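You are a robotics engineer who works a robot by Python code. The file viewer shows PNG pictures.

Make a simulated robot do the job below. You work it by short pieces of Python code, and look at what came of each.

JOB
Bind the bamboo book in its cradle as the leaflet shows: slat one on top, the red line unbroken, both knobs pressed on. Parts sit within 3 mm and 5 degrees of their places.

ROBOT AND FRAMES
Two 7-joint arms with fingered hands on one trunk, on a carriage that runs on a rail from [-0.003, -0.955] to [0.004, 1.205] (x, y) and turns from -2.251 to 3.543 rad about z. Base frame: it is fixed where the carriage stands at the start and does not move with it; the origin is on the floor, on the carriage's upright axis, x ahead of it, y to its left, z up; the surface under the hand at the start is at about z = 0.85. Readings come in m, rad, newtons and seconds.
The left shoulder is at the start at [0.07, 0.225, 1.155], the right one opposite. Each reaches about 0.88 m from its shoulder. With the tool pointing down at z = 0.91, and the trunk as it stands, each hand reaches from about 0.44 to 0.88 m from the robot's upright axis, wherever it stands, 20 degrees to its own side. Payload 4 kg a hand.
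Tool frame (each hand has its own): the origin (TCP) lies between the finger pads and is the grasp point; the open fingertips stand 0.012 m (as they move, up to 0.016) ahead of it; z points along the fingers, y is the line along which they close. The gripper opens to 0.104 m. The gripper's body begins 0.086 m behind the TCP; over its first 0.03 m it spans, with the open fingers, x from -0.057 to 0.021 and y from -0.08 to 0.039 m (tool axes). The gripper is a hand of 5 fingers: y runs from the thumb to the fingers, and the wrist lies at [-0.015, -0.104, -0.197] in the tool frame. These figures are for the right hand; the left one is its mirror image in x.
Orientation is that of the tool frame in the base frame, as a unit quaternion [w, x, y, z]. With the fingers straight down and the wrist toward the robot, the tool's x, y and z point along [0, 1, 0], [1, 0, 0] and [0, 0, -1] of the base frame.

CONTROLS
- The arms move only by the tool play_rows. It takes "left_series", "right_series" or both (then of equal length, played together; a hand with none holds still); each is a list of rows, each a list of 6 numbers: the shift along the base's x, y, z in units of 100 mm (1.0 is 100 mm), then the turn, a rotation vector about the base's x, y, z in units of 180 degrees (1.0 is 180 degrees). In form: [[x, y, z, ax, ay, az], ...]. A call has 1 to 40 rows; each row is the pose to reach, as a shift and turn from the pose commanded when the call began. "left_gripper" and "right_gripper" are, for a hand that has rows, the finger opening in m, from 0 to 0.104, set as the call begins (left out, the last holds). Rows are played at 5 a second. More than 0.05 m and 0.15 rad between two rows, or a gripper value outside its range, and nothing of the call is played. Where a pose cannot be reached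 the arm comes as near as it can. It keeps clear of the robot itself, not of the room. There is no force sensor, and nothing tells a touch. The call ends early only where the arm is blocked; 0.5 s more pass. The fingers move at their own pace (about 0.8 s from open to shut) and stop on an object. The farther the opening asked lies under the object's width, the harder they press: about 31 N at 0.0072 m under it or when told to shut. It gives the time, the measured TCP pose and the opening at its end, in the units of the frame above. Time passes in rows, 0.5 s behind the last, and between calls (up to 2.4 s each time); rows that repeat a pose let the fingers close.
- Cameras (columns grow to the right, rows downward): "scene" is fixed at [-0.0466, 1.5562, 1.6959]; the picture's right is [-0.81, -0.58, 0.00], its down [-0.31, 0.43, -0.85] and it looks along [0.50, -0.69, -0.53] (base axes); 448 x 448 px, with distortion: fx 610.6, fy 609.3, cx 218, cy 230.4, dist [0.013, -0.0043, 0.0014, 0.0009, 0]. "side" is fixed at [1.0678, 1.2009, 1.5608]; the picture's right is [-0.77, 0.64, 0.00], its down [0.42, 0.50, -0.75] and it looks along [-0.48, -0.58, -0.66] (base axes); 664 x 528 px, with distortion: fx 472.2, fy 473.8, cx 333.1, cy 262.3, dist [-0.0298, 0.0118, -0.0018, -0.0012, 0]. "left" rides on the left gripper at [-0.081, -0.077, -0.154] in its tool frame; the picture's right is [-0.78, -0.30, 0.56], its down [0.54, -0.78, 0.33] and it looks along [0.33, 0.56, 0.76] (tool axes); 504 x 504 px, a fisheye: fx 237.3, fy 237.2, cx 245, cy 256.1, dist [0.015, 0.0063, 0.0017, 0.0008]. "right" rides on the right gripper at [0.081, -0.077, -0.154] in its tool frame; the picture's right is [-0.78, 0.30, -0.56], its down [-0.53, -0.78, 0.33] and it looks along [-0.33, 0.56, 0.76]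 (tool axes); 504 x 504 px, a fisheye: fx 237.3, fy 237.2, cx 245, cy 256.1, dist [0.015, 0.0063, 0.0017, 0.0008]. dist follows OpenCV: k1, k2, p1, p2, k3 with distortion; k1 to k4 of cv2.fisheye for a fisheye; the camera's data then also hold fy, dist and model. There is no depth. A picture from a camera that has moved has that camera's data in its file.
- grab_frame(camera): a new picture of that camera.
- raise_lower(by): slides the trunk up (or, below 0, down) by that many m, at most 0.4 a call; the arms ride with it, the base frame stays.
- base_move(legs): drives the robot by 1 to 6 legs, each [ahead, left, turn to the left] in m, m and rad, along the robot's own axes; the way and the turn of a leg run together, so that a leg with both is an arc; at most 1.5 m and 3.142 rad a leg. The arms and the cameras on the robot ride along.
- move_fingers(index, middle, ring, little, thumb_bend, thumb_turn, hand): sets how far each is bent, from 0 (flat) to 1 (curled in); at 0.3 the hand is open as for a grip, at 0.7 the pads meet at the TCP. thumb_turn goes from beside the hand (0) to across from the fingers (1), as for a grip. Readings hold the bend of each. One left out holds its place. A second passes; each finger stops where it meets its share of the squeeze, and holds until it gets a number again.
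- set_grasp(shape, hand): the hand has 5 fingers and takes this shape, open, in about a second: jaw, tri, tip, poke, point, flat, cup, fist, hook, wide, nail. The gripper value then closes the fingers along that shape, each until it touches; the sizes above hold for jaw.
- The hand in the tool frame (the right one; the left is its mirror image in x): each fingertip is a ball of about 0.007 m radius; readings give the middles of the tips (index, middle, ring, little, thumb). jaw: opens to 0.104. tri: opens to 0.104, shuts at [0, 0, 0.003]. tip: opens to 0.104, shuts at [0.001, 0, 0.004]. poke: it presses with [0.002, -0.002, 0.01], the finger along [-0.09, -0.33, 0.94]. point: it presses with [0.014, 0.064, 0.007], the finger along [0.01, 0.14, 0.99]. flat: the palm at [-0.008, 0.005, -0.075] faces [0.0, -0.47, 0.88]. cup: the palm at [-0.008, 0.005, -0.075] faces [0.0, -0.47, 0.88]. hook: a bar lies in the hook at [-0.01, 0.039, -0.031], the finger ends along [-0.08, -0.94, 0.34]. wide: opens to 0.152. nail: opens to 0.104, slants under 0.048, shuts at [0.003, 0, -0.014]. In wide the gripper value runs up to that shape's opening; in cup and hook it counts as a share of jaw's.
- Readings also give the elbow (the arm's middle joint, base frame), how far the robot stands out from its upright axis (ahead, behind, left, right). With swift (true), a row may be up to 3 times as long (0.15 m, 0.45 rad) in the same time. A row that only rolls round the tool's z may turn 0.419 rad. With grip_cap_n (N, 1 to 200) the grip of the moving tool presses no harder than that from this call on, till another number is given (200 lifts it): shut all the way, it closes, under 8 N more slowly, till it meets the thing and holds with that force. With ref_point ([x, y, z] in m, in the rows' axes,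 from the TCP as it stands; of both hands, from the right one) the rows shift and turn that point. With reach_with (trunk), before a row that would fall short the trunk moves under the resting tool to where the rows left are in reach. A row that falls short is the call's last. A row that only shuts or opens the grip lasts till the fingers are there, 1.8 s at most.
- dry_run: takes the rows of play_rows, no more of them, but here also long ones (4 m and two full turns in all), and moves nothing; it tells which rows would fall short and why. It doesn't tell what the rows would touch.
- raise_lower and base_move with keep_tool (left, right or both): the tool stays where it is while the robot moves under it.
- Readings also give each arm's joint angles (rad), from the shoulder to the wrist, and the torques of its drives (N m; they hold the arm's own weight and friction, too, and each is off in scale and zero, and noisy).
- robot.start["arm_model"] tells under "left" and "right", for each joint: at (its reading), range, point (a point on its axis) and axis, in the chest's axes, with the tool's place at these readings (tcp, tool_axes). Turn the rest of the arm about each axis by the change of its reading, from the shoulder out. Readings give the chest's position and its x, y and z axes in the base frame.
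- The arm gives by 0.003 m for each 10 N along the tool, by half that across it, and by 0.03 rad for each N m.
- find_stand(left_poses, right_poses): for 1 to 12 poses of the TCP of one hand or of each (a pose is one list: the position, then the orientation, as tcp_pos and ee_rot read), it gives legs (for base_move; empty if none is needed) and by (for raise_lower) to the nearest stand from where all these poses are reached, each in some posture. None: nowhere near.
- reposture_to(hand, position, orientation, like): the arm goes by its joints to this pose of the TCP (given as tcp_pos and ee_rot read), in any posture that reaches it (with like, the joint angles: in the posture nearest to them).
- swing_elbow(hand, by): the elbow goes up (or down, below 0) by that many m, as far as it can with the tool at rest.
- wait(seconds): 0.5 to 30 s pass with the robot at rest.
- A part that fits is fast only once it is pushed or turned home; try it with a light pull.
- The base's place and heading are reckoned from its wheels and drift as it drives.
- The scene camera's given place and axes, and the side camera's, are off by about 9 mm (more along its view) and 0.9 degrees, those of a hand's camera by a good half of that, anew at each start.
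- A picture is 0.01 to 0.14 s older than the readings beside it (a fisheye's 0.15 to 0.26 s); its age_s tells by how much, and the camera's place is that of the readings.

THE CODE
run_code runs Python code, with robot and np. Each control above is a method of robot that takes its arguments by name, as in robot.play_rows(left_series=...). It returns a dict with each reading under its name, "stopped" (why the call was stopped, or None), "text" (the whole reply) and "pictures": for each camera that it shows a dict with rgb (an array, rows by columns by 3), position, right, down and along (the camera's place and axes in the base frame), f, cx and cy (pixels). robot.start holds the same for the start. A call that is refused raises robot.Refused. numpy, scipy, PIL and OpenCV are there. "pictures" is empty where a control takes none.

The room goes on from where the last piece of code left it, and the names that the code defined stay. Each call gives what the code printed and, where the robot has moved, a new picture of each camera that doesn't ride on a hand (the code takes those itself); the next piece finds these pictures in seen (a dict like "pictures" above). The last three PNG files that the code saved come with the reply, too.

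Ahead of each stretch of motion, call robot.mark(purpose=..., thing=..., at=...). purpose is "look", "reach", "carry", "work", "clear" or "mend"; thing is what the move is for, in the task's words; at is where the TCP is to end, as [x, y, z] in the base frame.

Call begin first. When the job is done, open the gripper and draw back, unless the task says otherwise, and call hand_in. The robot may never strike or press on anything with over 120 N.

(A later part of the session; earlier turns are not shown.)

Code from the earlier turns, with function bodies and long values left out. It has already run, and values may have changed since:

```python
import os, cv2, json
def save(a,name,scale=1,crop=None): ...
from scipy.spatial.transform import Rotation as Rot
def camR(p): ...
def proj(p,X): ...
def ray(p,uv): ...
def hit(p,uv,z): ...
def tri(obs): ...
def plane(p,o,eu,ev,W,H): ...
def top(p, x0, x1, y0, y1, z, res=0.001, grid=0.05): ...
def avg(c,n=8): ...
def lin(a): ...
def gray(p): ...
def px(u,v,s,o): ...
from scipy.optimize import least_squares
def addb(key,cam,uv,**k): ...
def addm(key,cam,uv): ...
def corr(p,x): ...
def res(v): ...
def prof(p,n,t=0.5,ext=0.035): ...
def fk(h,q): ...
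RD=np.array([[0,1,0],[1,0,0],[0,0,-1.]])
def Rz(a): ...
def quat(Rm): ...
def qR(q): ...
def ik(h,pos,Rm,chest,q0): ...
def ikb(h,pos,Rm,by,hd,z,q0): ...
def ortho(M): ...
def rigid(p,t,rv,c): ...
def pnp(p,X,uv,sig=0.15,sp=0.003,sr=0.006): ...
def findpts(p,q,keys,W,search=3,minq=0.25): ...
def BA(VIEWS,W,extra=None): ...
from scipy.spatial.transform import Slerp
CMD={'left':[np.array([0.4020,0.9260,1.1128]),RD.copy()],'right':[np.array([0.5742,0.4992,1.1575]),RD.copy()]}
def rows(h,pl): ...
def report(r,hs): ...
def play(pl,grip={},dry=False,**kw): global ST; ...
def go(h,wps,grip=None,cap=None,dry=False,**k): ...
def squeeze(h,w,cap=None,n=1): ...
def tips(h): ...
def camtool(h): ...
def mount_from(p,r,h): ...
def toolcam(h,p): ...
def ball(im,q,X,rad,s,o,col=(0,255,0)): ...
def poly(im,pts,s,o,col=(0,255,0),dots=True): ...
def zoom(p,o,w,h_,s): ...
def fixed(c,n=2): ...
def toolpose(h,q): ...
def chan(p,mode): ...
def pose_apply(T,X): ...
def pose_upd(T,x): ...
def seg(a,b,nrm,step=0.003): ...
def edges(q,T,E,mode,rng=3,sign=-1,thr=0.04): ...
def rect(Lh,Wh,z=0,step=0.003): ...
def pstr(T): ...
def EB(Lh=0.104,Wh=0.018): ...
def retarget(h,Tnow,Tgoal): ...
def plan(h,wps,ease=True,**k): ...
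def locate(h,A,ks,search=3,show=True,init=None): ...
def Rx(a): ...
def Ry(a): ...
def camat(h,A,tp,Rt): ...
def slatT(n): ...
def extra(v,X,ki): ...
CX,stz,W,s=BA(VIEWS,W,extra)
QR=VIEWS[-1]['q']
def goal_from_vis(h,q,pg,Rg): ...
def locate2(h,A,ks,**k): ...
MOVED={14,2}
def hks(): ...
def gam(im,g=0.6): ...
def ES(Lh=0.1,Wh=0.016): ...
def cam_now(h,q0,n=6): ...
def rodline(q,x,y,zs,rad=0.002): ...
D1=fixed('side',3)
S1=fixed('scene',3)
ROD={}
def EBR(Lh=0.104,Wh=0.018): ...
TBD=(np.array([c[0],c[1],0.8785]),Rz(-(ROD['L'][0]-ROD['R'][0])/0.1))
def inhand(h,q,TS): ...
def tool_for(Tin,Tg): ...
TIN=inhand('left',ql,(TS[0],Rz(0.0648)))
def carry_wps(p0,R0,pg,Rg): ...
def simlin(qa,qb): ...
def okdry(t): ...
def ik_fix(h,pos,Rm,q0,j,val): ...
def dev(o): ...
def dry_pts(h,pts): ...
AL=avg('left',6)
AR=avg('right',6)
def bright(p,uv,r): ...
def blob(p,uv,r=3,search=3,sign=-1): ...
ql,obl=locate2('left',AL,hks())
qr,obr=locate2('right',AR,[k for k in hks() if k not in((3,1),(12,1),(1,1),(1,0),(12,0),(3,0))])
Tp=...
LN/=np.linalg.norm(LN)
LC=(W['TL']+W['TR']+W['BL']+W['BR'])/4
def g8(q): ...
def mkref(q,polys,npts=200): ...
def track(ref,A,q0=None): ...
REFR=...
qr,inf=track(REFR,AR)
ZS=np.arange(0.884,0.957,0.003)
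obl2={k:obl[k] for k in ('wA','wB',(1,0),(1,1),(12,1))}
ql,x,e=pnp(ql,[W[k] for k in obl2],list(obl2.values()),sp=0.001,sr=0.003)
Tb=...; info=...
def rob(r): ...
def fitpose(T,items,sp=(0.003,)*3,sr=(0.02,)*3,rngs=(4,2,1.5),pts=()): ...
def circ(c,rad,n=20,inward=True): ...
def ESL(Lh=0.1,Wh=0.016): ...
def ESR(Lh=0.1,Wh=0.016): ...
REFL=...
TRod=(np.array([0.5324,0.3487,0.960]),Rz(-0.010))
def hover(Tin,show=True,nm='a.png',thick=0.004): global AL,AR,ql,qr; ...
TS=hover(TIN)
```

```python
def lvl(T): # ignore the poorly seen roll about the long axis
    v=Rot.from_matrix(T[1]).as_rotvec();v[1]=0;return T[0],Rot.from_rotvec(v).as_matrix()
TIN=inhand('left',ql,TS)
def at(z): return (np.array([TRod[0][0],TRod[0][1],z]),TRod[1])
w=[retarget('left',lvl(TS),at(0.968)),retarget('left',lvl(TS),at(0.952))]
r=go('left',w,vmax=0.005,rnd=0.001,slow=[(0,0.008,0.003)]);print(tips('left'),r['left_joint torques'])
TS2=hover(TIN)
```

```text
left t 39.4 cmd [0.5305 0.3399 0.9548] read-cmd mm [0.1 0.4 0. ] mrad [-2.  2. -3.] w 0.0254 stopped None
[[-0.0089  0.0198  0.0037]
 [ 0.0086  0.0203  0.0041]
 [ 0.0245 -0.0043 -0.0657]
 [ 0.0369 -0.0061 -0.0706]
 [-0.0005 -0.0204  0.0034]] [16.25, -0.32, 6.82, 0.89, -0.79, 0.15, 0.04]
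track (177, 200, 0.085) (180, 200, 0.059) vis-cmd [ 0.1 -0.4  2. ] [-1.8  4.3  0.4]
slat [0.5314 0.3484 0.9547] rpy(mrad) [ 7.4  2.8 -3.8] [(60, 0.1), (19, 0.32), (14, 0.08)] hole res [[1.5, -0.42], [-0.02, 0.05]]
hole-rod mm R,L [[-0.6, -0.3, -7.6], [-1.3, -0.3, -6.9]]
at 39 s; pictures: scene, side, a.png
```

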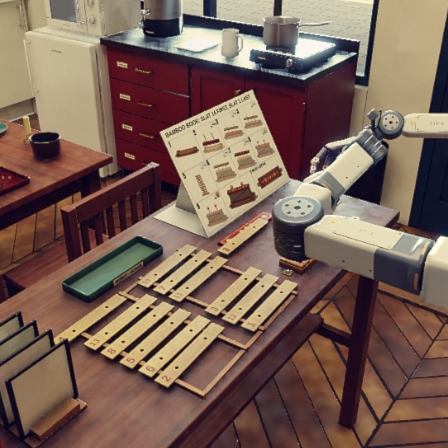

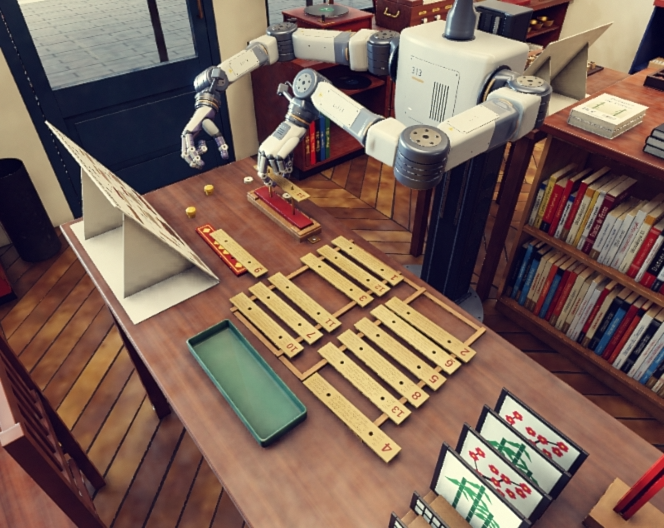

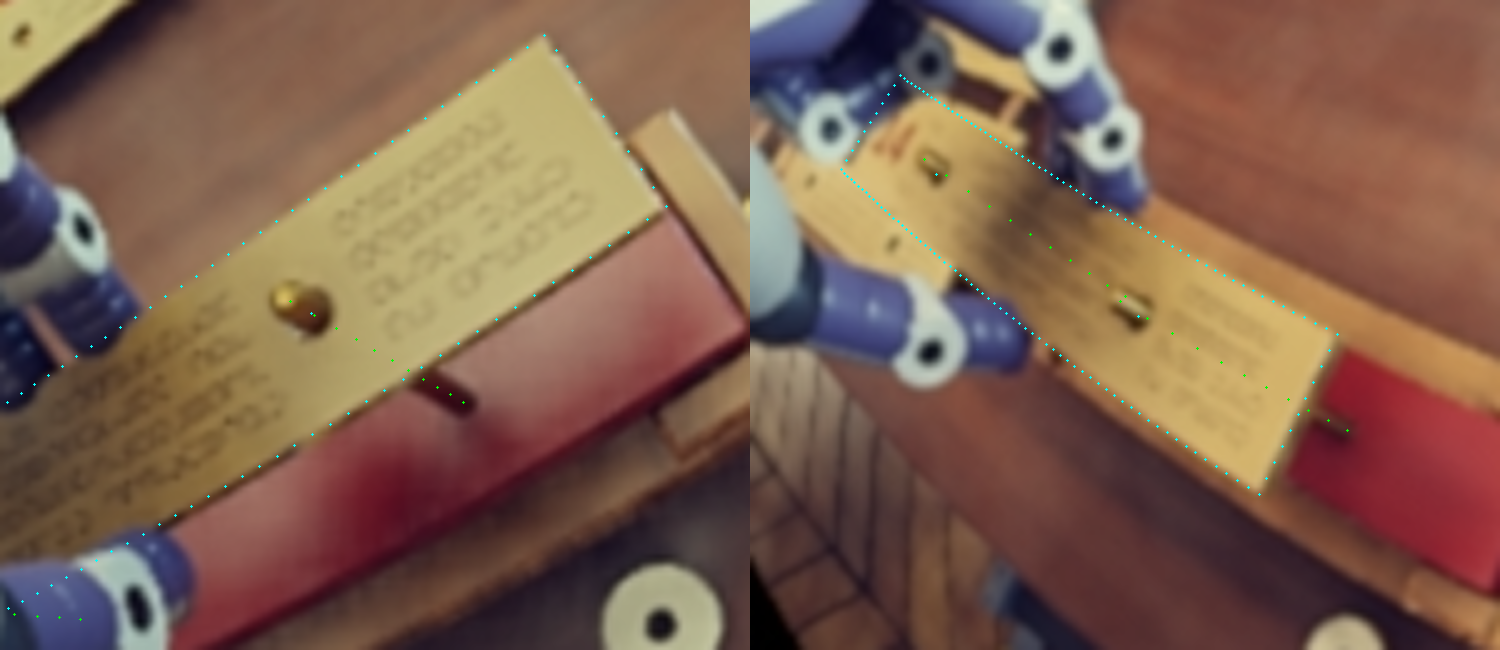

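```python
p0,R0=CMD['left'];dz=0.8862-0.9527
r=go('left',[(p0+[0.0005,0.0001,-0.01],R0),(p0+[0.0005,0.0001,dz],R0)],vmax=0.022,acc=0.012,ease=False);print(tips('left'),r['left_joint torques'])
AL=avg('left',3);AR=avg('right',3)
save(np.hstack([zoom(AL,(200,200),200,190,4),zoom(AR,(0,240),200,190,4)]),'a.png')
```

```text
left t 40.9 cmd [0.531  0.34   0.8883] read-cmd mm [0.7 0.2 2.8] mrad [-6. -8. -0.] w 0.0259 stopped None
[[-0.0087  0.0199  0.0033]
 [ 0.01    0.0191  0.0031]
 [ 0.0245 -0.0043 -0.0657]
 [ 0.0369 -0.0061 -0.0706]
 [-0.0003 -0.0218  0.0029]] [12.79, -1.26, 4.17, 0.85, 0.15, 0.17, 0.0]
at 41 s; pictures: scene, side, a.png
```

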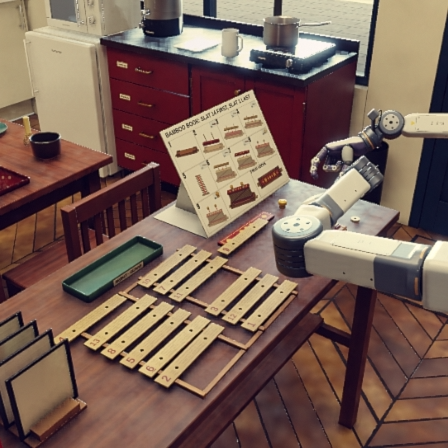

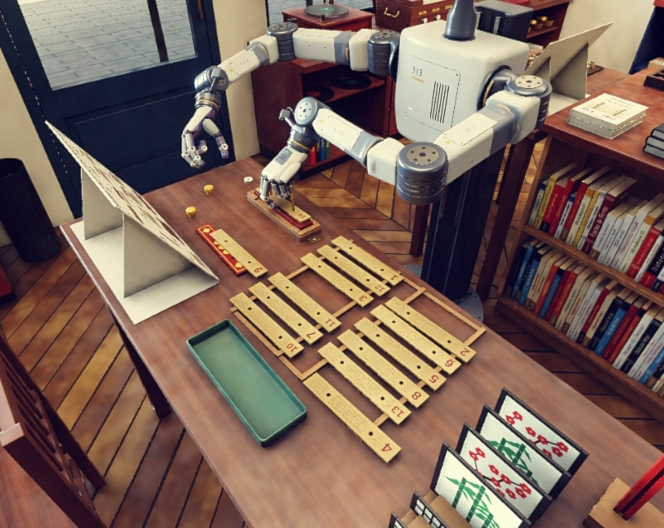

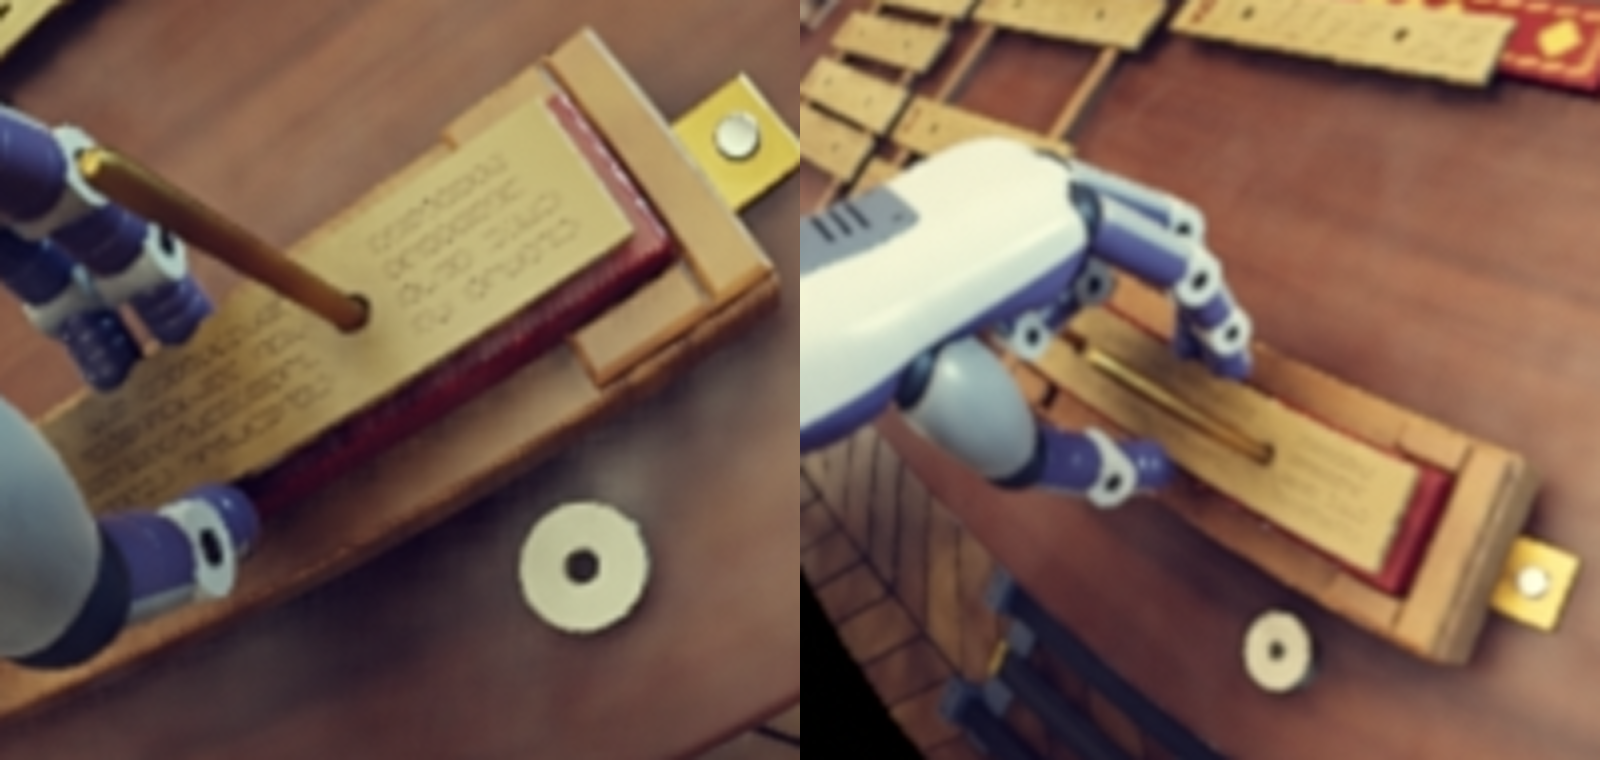

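```python
ZTOP=0.8624
def mid_R(Ra,Rb,t): return Slerp([0,1],Rot.from_matrix([Ra,Rb]))(t).as_matrix()
def out_wps(p0,R0,pe,Re,zc=0.988):
    up=np.array([p0[0],p0[1],zc]);d=pe-up;Lh=np.hypot(d[0],d[1])
    mid=up+d*min(0.10/Lh,0.5);mid[2]=zc
    return [(up,R0),(mid,mid_R(R0,Re,0.3)),(pe+[0,0,0.025],Re),(pe,Re)]
HOVP=np.array([0.5324,0.3405,0.9715]);HOVR=TRod[1]@RD
def trip(wps,gz):
    p,Rm=wps[-1];g=np.array([p[0],p[1],gz])
    return dry_pts('left',wps+[(g,Rm)]+carry_wps(g,Rm,HOVP,HOVR)).split('\n')[0]
def leave_to(pe,Re,width,thing,gz,end_slow=None):
    p0,R0=CMD['left'];wps=out_wps(p0,R0,pe,Re)
    t=trip(wps,gz);assert okdry(t),t
    kw=dict(rnd=[0.025,0.05,0.025],slow=[(0,0.008,0.008)]+([end_slow] if end_slow else []))
    pl=plan('left',wps,**kw);t=play({'left':list(pl)},dry=True);assert okdry(t),t
    robot.mark(purpose="clear",thing="slat on the rods",at=[p0[0],p0[1],0.988])
    squeeze('left',width)
    robot.mark(purpose="reach",thing=thing,at=[pe[0],pe[1],gz])
    return play({'left':pl})
for n in (13,12,11,10,9,8,7,6,5,4,3,2,1):
    T=slatT(n);Rg=Rz(Rot.from_matrix(T[1]).as_rotvec()[2])@RD
    print(n,trip(out_wps(*CMD['left'],pose_apply(T,[0,-0.008,0.025]),Rg),0.865)[:150])
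T=slatT(13);Rg=T[1]@RD
r=leave_to(pose_apply(T,[0.0023,-0.008,0.022]),Rg,0.036,'slat 13',0.865);print(tips('left'),r['left_joint angles'])
AL=avg('left',5);ql,obl=locate2('left',AL,hks());save(AL['rgb'],'a.png',2)
AR=avg('right',3);save(zoom(AR,(0,270),200,150,6),'b.png')
```

```text
13 every row is in reach
12 every row is in reach
11 every row is in reach
10 every row is in reach
9 every row is in reach
8 every row is in reach
7 every row is in reach
6 every row is in reach
5 every row is in reach
4 every row is in reach
3 every row is in reach
2 every row is in reach
1 every row is in reach
left t 42.3 cmd [0.531  0.34   0.8883] read-cmd mm [-0.5 -0.7  1.7] mrad [-5. -7. -0.] w 0.035 stopped None
left t 47.1 cmd [0.7204 0.8465 0.8844] read-cmd mm [-0.5 -0.   0.5] mrad [ 0. -6. -1.] w 0.0362 stopped None
[[-0.0097  0.0248  0.0036]
 [ 0.0076  0.0251  0.0041]
 [ 0.0242 -0.0074 -0.056 ]
 [ 0.037  -0.008  -0.0621]
 [-0.0001 -0.0252  0.0022]] [1.297, 0.864, -1.253, 1.154, 1.147, -0.979, 0.367]
loc left 12 err 0.21 vis-cmd mm [-0.6  1.3 -0.2] mrad [ 0.5 -3.5 -1.5]
at 47 s; pictures: scene, side, a.png, b.png
```

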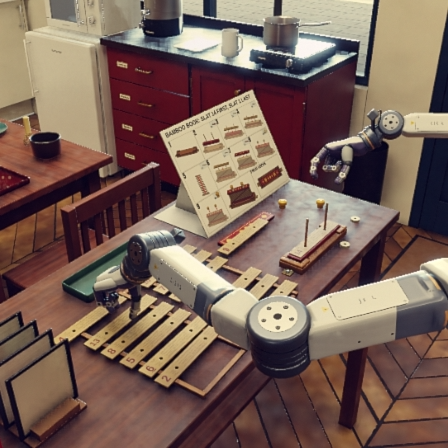

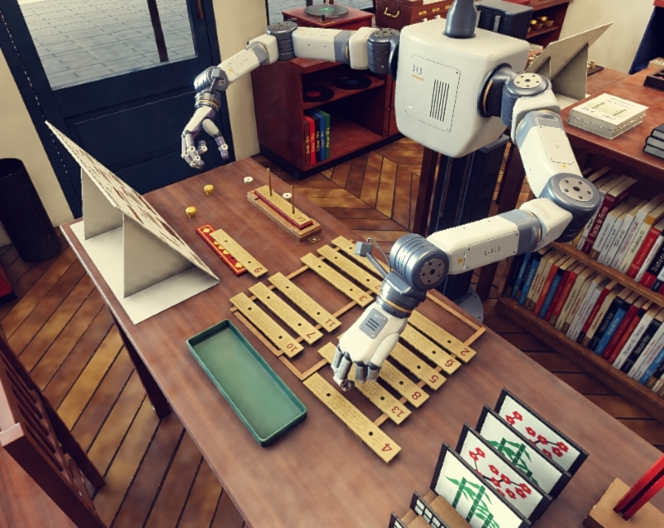

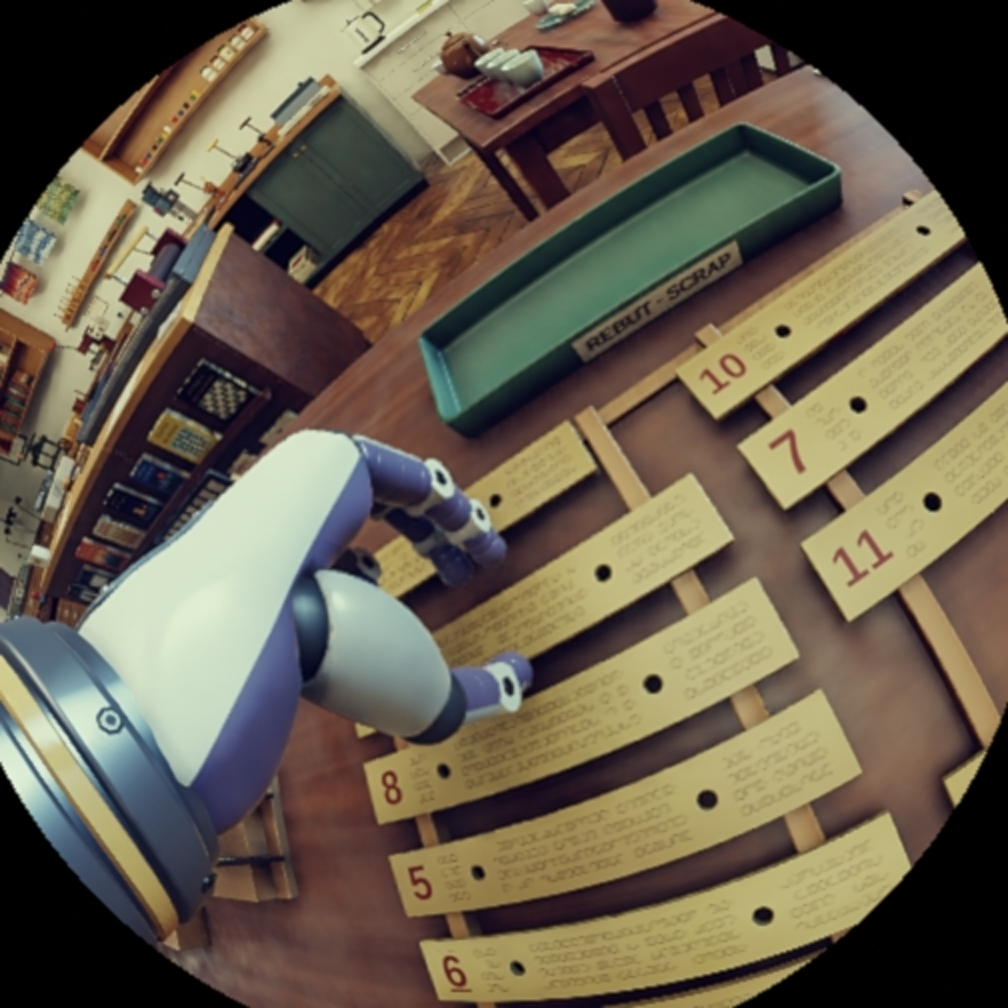

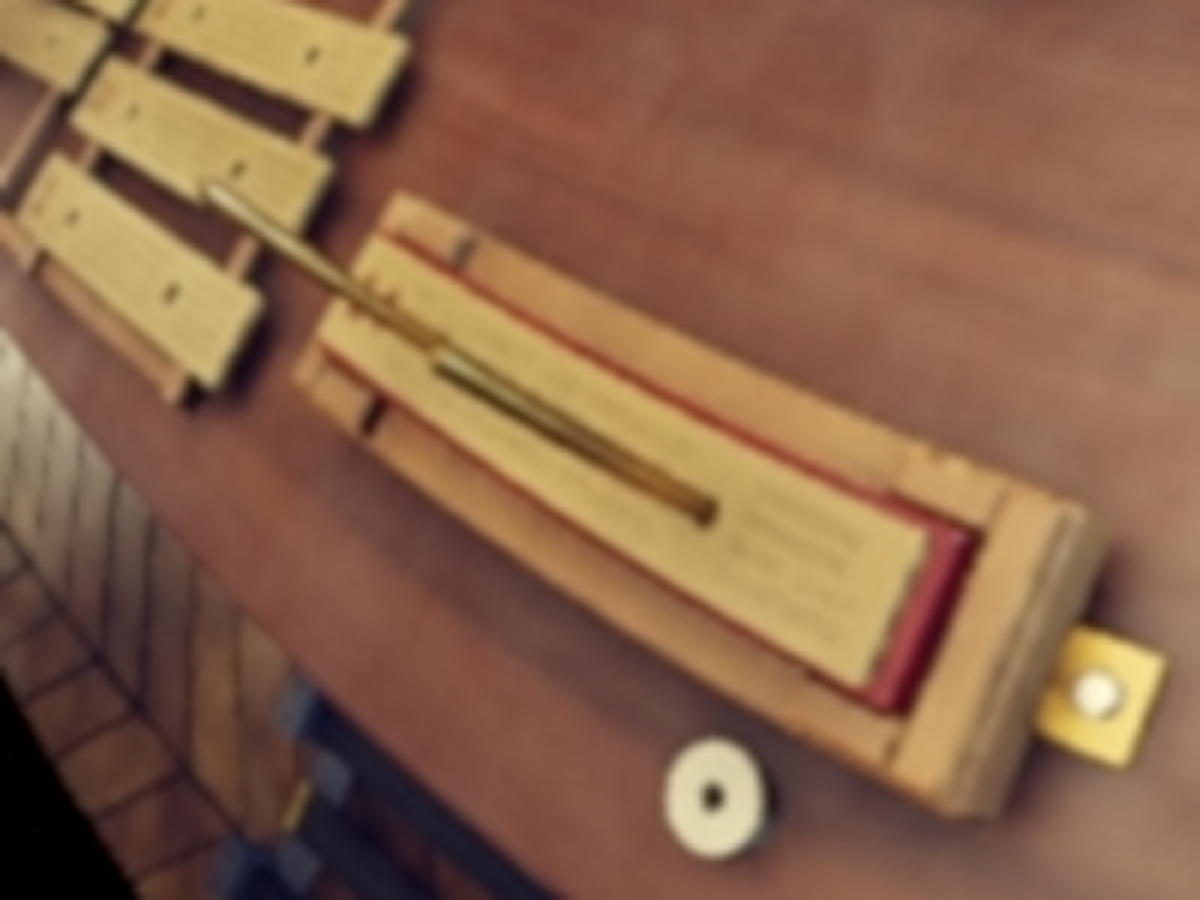

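```python
def descend(T,offs,q):
    Rg=T[1]@RD;w=[goal_from_vis('left',q,pose_apply(T,[x,-0.008,z]),Rg) for x,z in offs]
    return go('left',w,vmax=0.012,rnd=0.0008,slow=[(-0.0085,None,0.0028)],ease=False)
def in_grip(T,show=True):
    global ql,AL
    AL=avg('left',4);ql,ob=locate2('left',AL,hks());a,b=toolpose('left',ql)
    Rs=b@RD.T;T0=(a+b@[0.008,0,0.003],Rs);T0=(np.array([T0[0][0],T0[0][1],T[0][2]]),Rs)
    TS,info,M=fitpose(T0,[(ql,ESL(),'slat',-1)],sp=(0.003,0.003,0.001),sr=(0.02,0.01,0.05),rngs=(6,3,1.5))
    Ti=inhand('left',ql,TS);print('in hand',(Ti[0]*1000).round(1),(Rot.from_matrix(Ti[1]@RD).as_rotvec()*1000).round(1),info)
    if show:
        o=(130,170);im=zoom(ql,o,250,230,4);poly(im,proj(ql,pose_apply(TS,rect(0.1,0.016))),4,o);save(im,'a.png')
    return Ti
r=descend(T,[(0.0022,0.012),(0.0022,0.0068),(0.0047,0.0058),(0.0052,0.0026)],ql);print(tips('left'),r['left_joint torques'])
MOVED|={13}
r=squeeze('left',0.0,cap=10);print(tips('left'))
TIN=in_grip(T)
```

```text
left t 48.5 cmd [0.7239 0.8454 0.8652] read-cmd mm [-0.7 -0.2  0.5] mrad [-2. -1.  3.] w 0.0362 stopped None
[[-0.0097  0.0248  0.0036]
 [ 0.0076  0.0251  0.0041]
 [ 0.0242 -0.0074 -0.056 ]
 [ 0.037  -0.008  -0.0621]
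 [-0.0001 -0.0252  0.0022]] [17.07, 3.23, 6.34, 1.75, -0.25, 0.83, 0.07]
left t 49.5 cmd [0.7239 0.8454 0.8652] read-cmd mm [-0.8  0.1  0.4] mrad [-2. -1.  4.] w 0.0284 stopped None
[[-0.0091  0.0199  0.0042]
 [ 0.0085  0.0202  0.0039]
 [ 0.0247 -0.0067 -0.0581]
 [ 0.0361 -0.0081 -0.0644]
 [ 0.0002 -0.0217  0.0033]]
loc left 9 err 0.22 vis-cmd mm [-0.7  0.   0.1] mrad [-3.4 -0.7  5.7]
in hand [ 9.6 -1.5  2.2] [-5.1 -6.5  6.4] [(62, 0.09)]
at 49 s; pictures: scene, side, a.png
```

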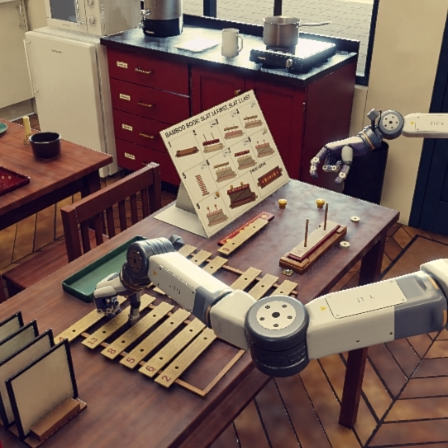

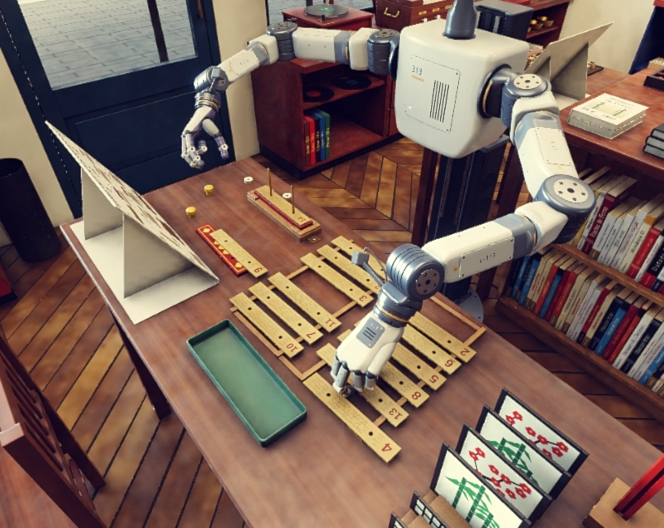

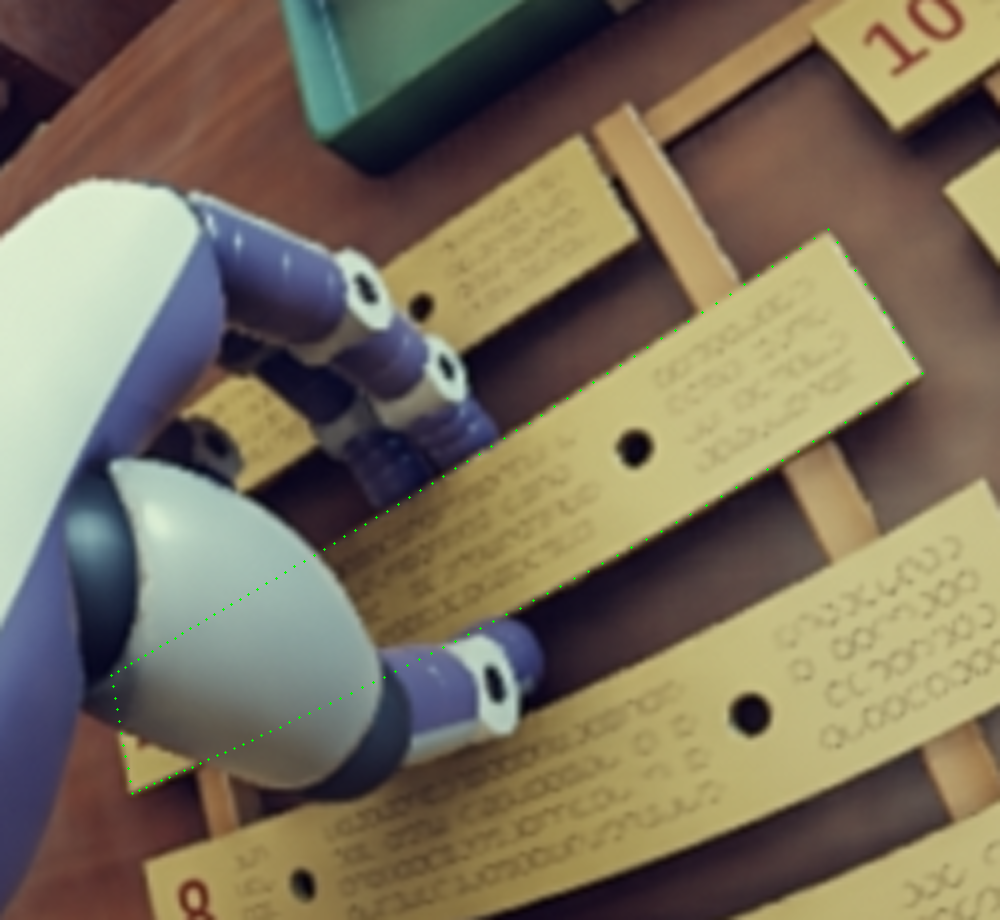

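```python
def rodx(q,zlo):
    out=[]
    for y,z0 in ((-0.05,max(0.925,zlo+0.008)),(0.05,max(0.925,zlo+0.008))):
        P_=pose_apply(TRod0,[0,y,0]);m=rodline(q,P_[0],P_[1],np.arange(min(z0,0.948),0.957,0.0015))
        d=[]
        for z,u,n,w in m:
            X=np.array([P_[0],P_[1],z]);k=(proj(q,X+[0.001,0,0])-proj(q,X))@n;d.append(((u-proj(q,X))@n)/k)
        out.append((round(float(np.median(d)),2) if d else None,len(d)))
    return out
TRod0=TRod
def board_end(q):
    Tb=(np.array([TRod0[0][0],TRod0[0][1],0.8785]),TRod0[1]);out=[]
    for E,ax in ((seg([-.014,-.104,0],[.008,-.104,0],[0,-1,0],0.002),1),(seg([-.018,-.1,0],[-.018,-0.02,0],[-1,0,0]),0)):
        m=edges(q,Tb,E,'red',2.5,-1);d=[]
        for X,u,n in m:
            Xw=pose_apply(Tb,X);e=np.zeros(3);e[ax]=0.001;k=(proj(q,Xw+e)-proj(q,Xw))@n;d.append(((u-proj(q,Xw))@n)/k)
        out.append((round(float(np.median(d)),2) if d else None,len(d)))
    return out
print('ref',rodx(QR,0.88),board_end(REFL['q']),board_end(QR))
def rodcheck(zlo):
    q,inf=track(REFR,avg('right',4));print('rods dx mm',rodx(q,zlo),'board end',board_end(q)[0],inf);return q
qq=rodcheck(0.883)
def carry(Tin,thing,zend):
    Ti=(Tin[0],(lambda v:Rot.from_rotvec([0,v[1],v[2]]).as_matrix())(Rot.from_matrix(Tin[1]@RD).as_rotvec())@RD.T)
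    pg,Rg=tool_for(Ti,(TRod[0]+[0,0,0.0105],TRod[1]))
    wps=carry_wps(*CMD['left'],pg,Rg);pl=plan('left',wps,rnd=[0.02,0.06,0.015],slow=[(0,0.008,0.008)])
    t=play({'left':list(pl)},dry=True);assert okdry(t),t
    robot.mark(purpose="carry",thing=thing,at=[pg[0],pg[1],zend])
    r=play({'left':pl});print(tips('left')[[0,1,4]].tolist(),r['left_joint angles'])
carry(TIN,'slat 13 onto the rods',0.893)
TS=hover(TIN);print(board_end(ql))
```

```text
ref [(0.07, 22), (0.64, 14)] [(-0.84, 12), (0.01, 27)] [(-0.38, 12), (0.88, 24)]
rods dx mm [(0.32, 22), (0.72, 13)] board end (-0.53, 12) (183, 200, 0.054)
left t 53.6 cmd [0.5339 0.3391 0.9726] read-cmd mm [ 0.   0.  -0.4] mrad [ 2.  3. -2.] w 0.0274 stopped None
[[-0.0091, 0.0199, 0.0042], [0.0085, 0.0202, 0.0039], [0.0002, -0.0217, 0.0033]] [1.538, 0.044, -1.415, 1.628, 0.895, -1.703, 1.477]
track (191, 200, 0.041) (179, 200, 0.059) vis-cmd [-0.3 -1.  -0.3] [1.9 3.7 1.6]
slat [0.5341 0.3477 0.9701] rpy(mrad) [ 22.2   8.8 -21.8] [(62, 0.07), (20, 0.27), (14, 0.1)] hole res [[0.09, 0.7], [-0.04, 0.02]]
hole-rod mm R,L [[1.1, -0.9, 7.0], [2.2, -0.9, 9.2]]
[(-0.81, 12), (0.45, 7)]
at 54 s; pictures: scene, side, a.png
```

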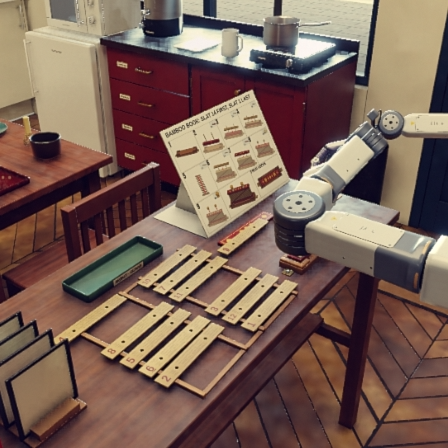

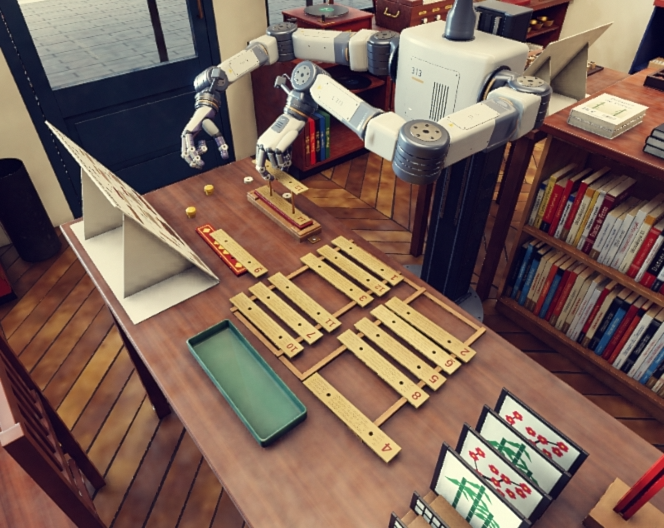

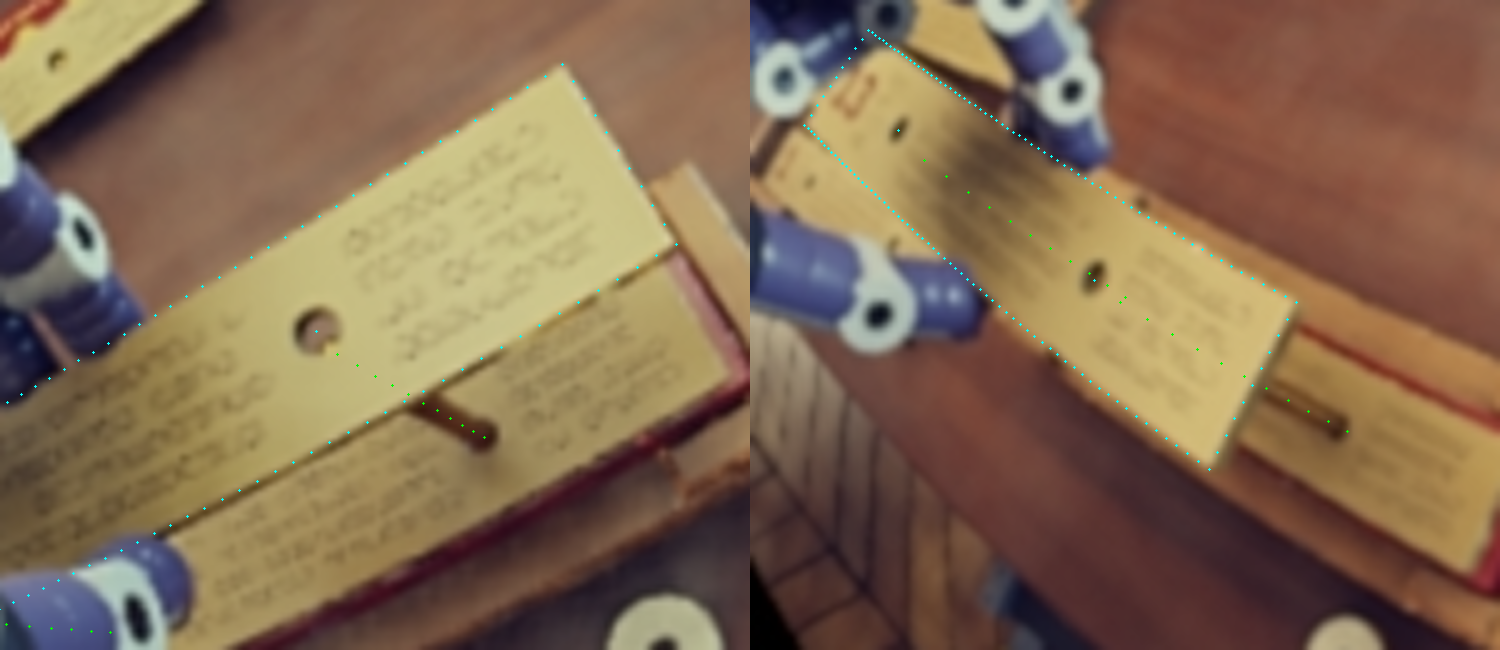

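```python
TRod=(np.array([0.5326,0.3487,0.960]),Rz(-0.012))
def thread(TS,zend,zs=None):
    Tl=lvl(TS);z0=Tl[0][2]
    w=[retarget('left',Tl,at(min(z0-0.001,0.9685))),retarget('left',Tl,at(zend))]
    L1=np.linalg.norm(w[0][0]-CMD['left'][0])
    return go('left',w,vmax=0.022 if zend<0.94 else 0.005,acc=0.012,rnd=0.001,slow=[(0,L1+0.011,0.0033)],ease=False)
TIN=inhand('left',ql,TS)
r=thread(TS,0.953);print(tips('left')[[0,1,4]].tolist(),r['left_joint torques'])
TS2=hover(TIN)
```

```text
left t 55.3 cmd [0.5325 0.3401 0.9557] read-cmd mm [-0.1  0.9  1. ] mrad [ 0. -2. -2.] w 0.0274 stopped None
[[-0.0091, 0.0199, 0.0042], [0.0091, 0.0197, 0.0035], [0.0002, -0.0217, 0.0033]] [16.66, 0.03, 7.06, 1.18, -0.82, 0.21, 0.09]
track (191, 200, 0.061) (180, 200, 0.056) vis-cmd [ 0.1 -0.9  3.1] [ 3.2 -1.2  0.4]
slat [0.5321 0.3488 0.9584] rpy(mrad) [  4.8  23.2 -10.8] [(61, 0.12), (15, 0.68), (14, 0.72)] hole res [[0.13, 0.4], [-0.04, 0.05]]
hole-rod mm R,L [[-0.4, 0.2, -3.8], [-0.6, 0.2, -3.4]]
at 55 s; pictures: scene, side, a.png
```

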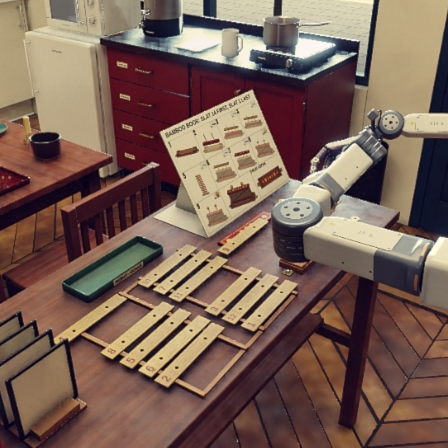

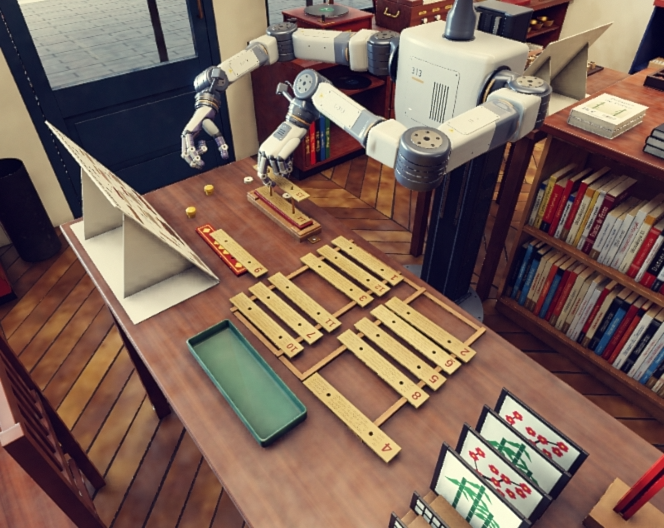

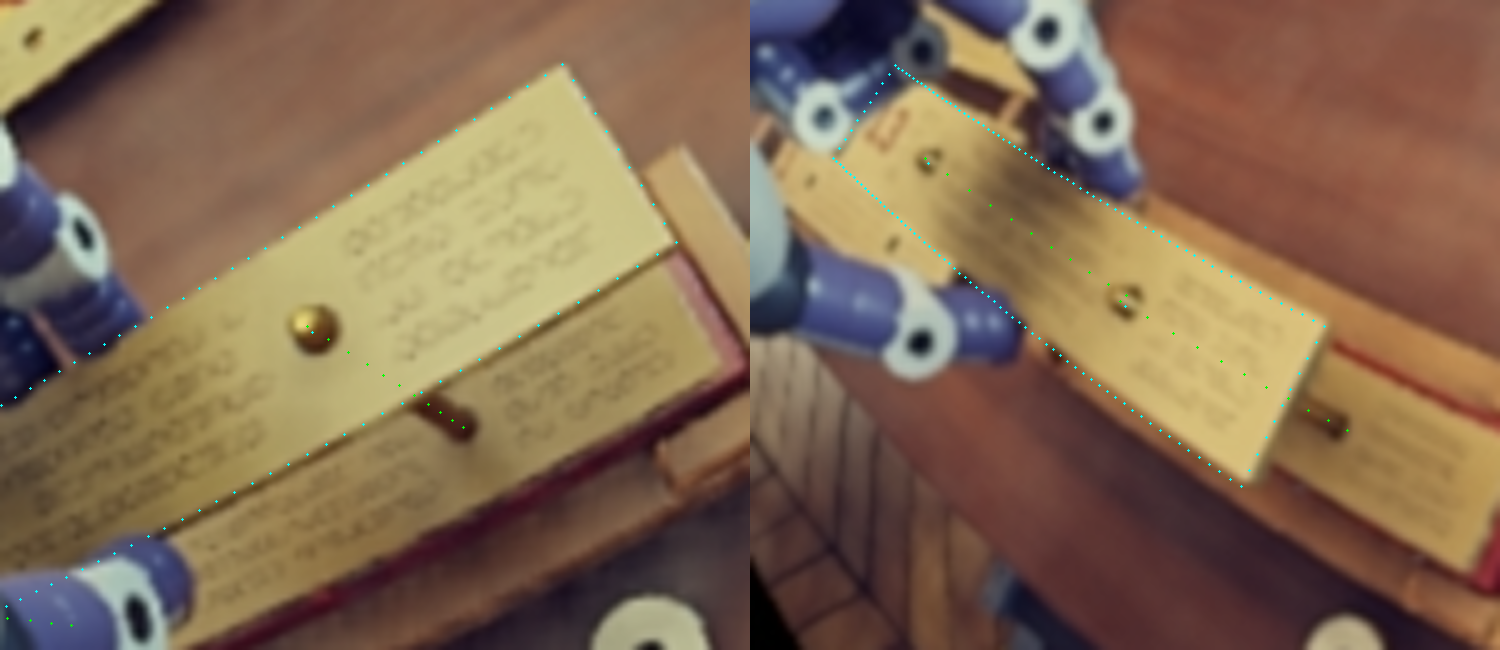

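```python
def slide(dz):
    p0,R0=CMD['left'];r=go('left',[(p0+[0,0,dz],R0)],vmax=0.022,acc=0.012,ease=False);print(tips('left')[[0,1,4]].tolist(),r['left_joint torques']);return r
slide(0.8905-0.953)
def leave_to(pe,Re,width,thing,gz,end_slow=None,release=None):
    p0,R0=CMD['left'];wps=out_wps(p0,R0,pe,Re)
    t=trip(wps,gz);assert okdry(t),t
    kw=dict(rnd=[0.025,0.05,0.025],slow=[(0,0.008,0.008)]+([end_slow] if end_slow else []))
    pl=plan('left',wps,**kw);t=play({'left':list(pl)},dry=True);assert okdry(t),t
    robot.mark(purpose="clear",thing="slat on the rods",at=[p0[0],p0[1],0.988])
    squeeze('left',release or width)
    robot.mark(purpose="reach",thing=thing,at=[pe[0],pe[1],gz])
    return play({'left':pl},{'left':width} if release else {})
T=slatT(12);Rg=T[1]@RD
r=leave_to(pose_apply(T,[0.0,-0.008,0.022]),Rg,0.034,'slat 12',0.865,release=0.040);print(tips('left'),r['left_joint angles'])
AL=avg('left',5);ql,obl=locate2('left',AL,hks());save(zoom(AL,(130,150),290,290,4),'a.png')
qq=rodcheck(0.887);save(zoom(qq,(0,270),200,150,5),'b.png')
```

```text
left t 56.8 cmd [0.5325 0.3401 0.8932] read-cmd mm [-0.5  0.5  0.6] mrad [ 0. -4. -1.] w 0.0274 stopped None
[[-0.0091, 0.0199, 0.0042], [0.0091, 0.0197, 0.0035], [0.0002, -0.0217, 0.0033]] [16.06, -0.55, 6.8, 1.72, -0.84, 0.17, 0.02]
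left t 58.2 cmd [0.5325 0.3401 0.8932] read-cmd mm [-0.4  0.7  0.5] mrad [ 0. -4. -1.] w 0.0405 stopped None
left t 61.2 cmd [0.5405 0.6164 0.8844] read-cmd mm [0.1 0.4 0.4] mrad [ 0.  0. -2.] w 0.0345 stopped None
[[-0.0084  0.0239  0.0039]
 [ 0.0084  0.024   0.0033]
 [ 0.0254 -0.0071 -0.0557]
 [ 0.0357 -0.0071 -0.0618]
 [-0.0001 -0.0254  0.0034]] [1.335, 0.855, -1.431, 2.077, 0.801, -1.422, 1.3]
loc left 12 err 0.26 vis-cmd mm [-0.5 -0.7  0.5] mrad [0.4 3.2 0.8]
rods dx mm [(0.36, 22), (0.71, 13)] board end (-0.64, 12) (184, 200, 0.058)
at 61 s; pictures: scene, side, a.png, b.png
```

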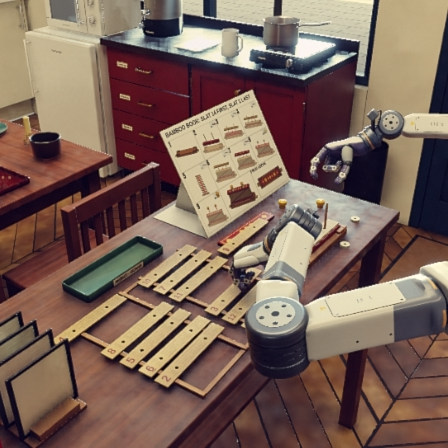

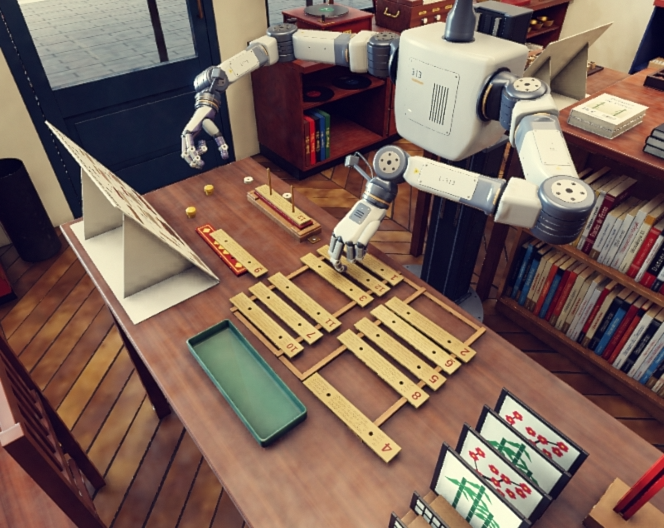

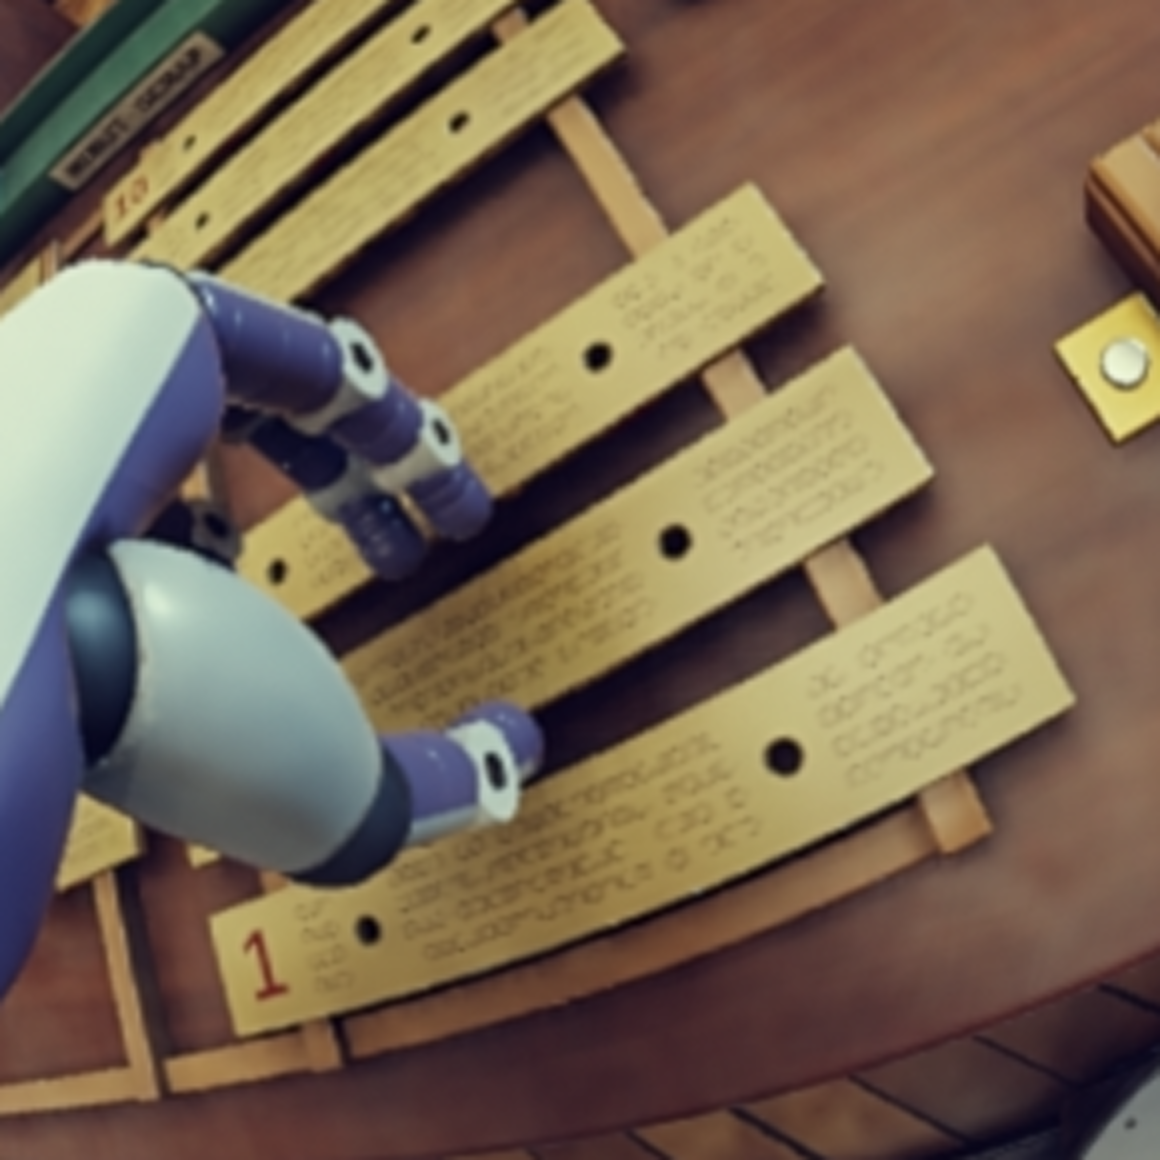

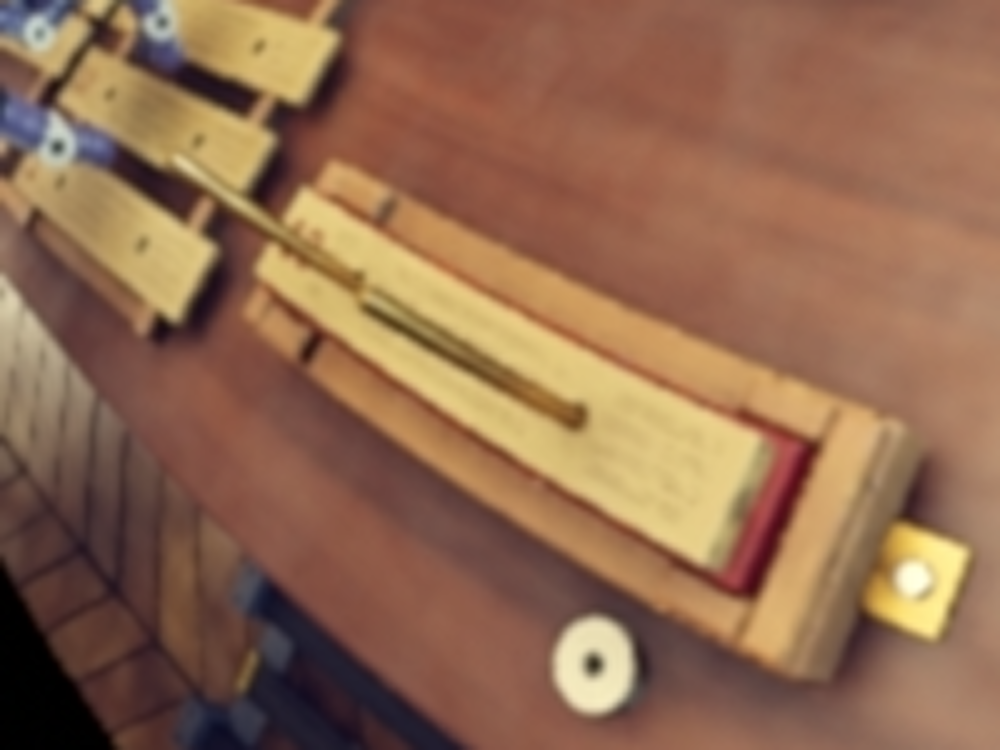

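```python
def descend(T,offs,q):
    Rg=T[1]@RD;w=[goal_from_vis('left',q,pose_apply(T,[x,-0.008,z]),Rg) for x,z in offs]
    return play({'left':w})
r=descend(T,[(0.0005,0.017),(0.0005,0.011),(0.0005,0.007),(-0.0023,0.0058),(0.0005,0.0053),(0.0032,0.0043),(0.0008,0.0027)],ql);print(tips('left'),r['left_joint torques'])
MOVED|={12,1,3}
assert abs(r['left_tcp_pos'][2]-CMD['left'][0][2])<0.0025
r=squeeze('left',0.0,cap=10);print(tips('left'))
TIN=in_grip(T)
```

```text
left t 63.1 cmd [0.5417 0.6171 0.8646] read-cmd mm [ 0.8 -0.8  3.1] mrad [ 2. -7. -2.] w 0.0341 stopped None
[[-0.0084  0.0239  0.0039]
 [ 0.0085  0.0223  0.0034]
 [ 0.0254 -0.0071 -0.0557]
 [ 0.0357 -0.0071 -0.0618]
 [-0.0001 -0.0254  0.0034]] [11.47, 1.89, 5.24, 0.86, -0.35, 0.0, 0.01]
Traceback (most recent call last):
  File "code57", line 7, in <module>
    assert abs(r['left_tcp_pos'][2]-CMD['left'][0][2])<0.0025
           ^^^^^^^^^^^^^^^^^^^^^^^^^^^^^^^^^^^^^^^^^^^^^^^^^^
AssertionError
at 63 s; pictures: scene, side
```

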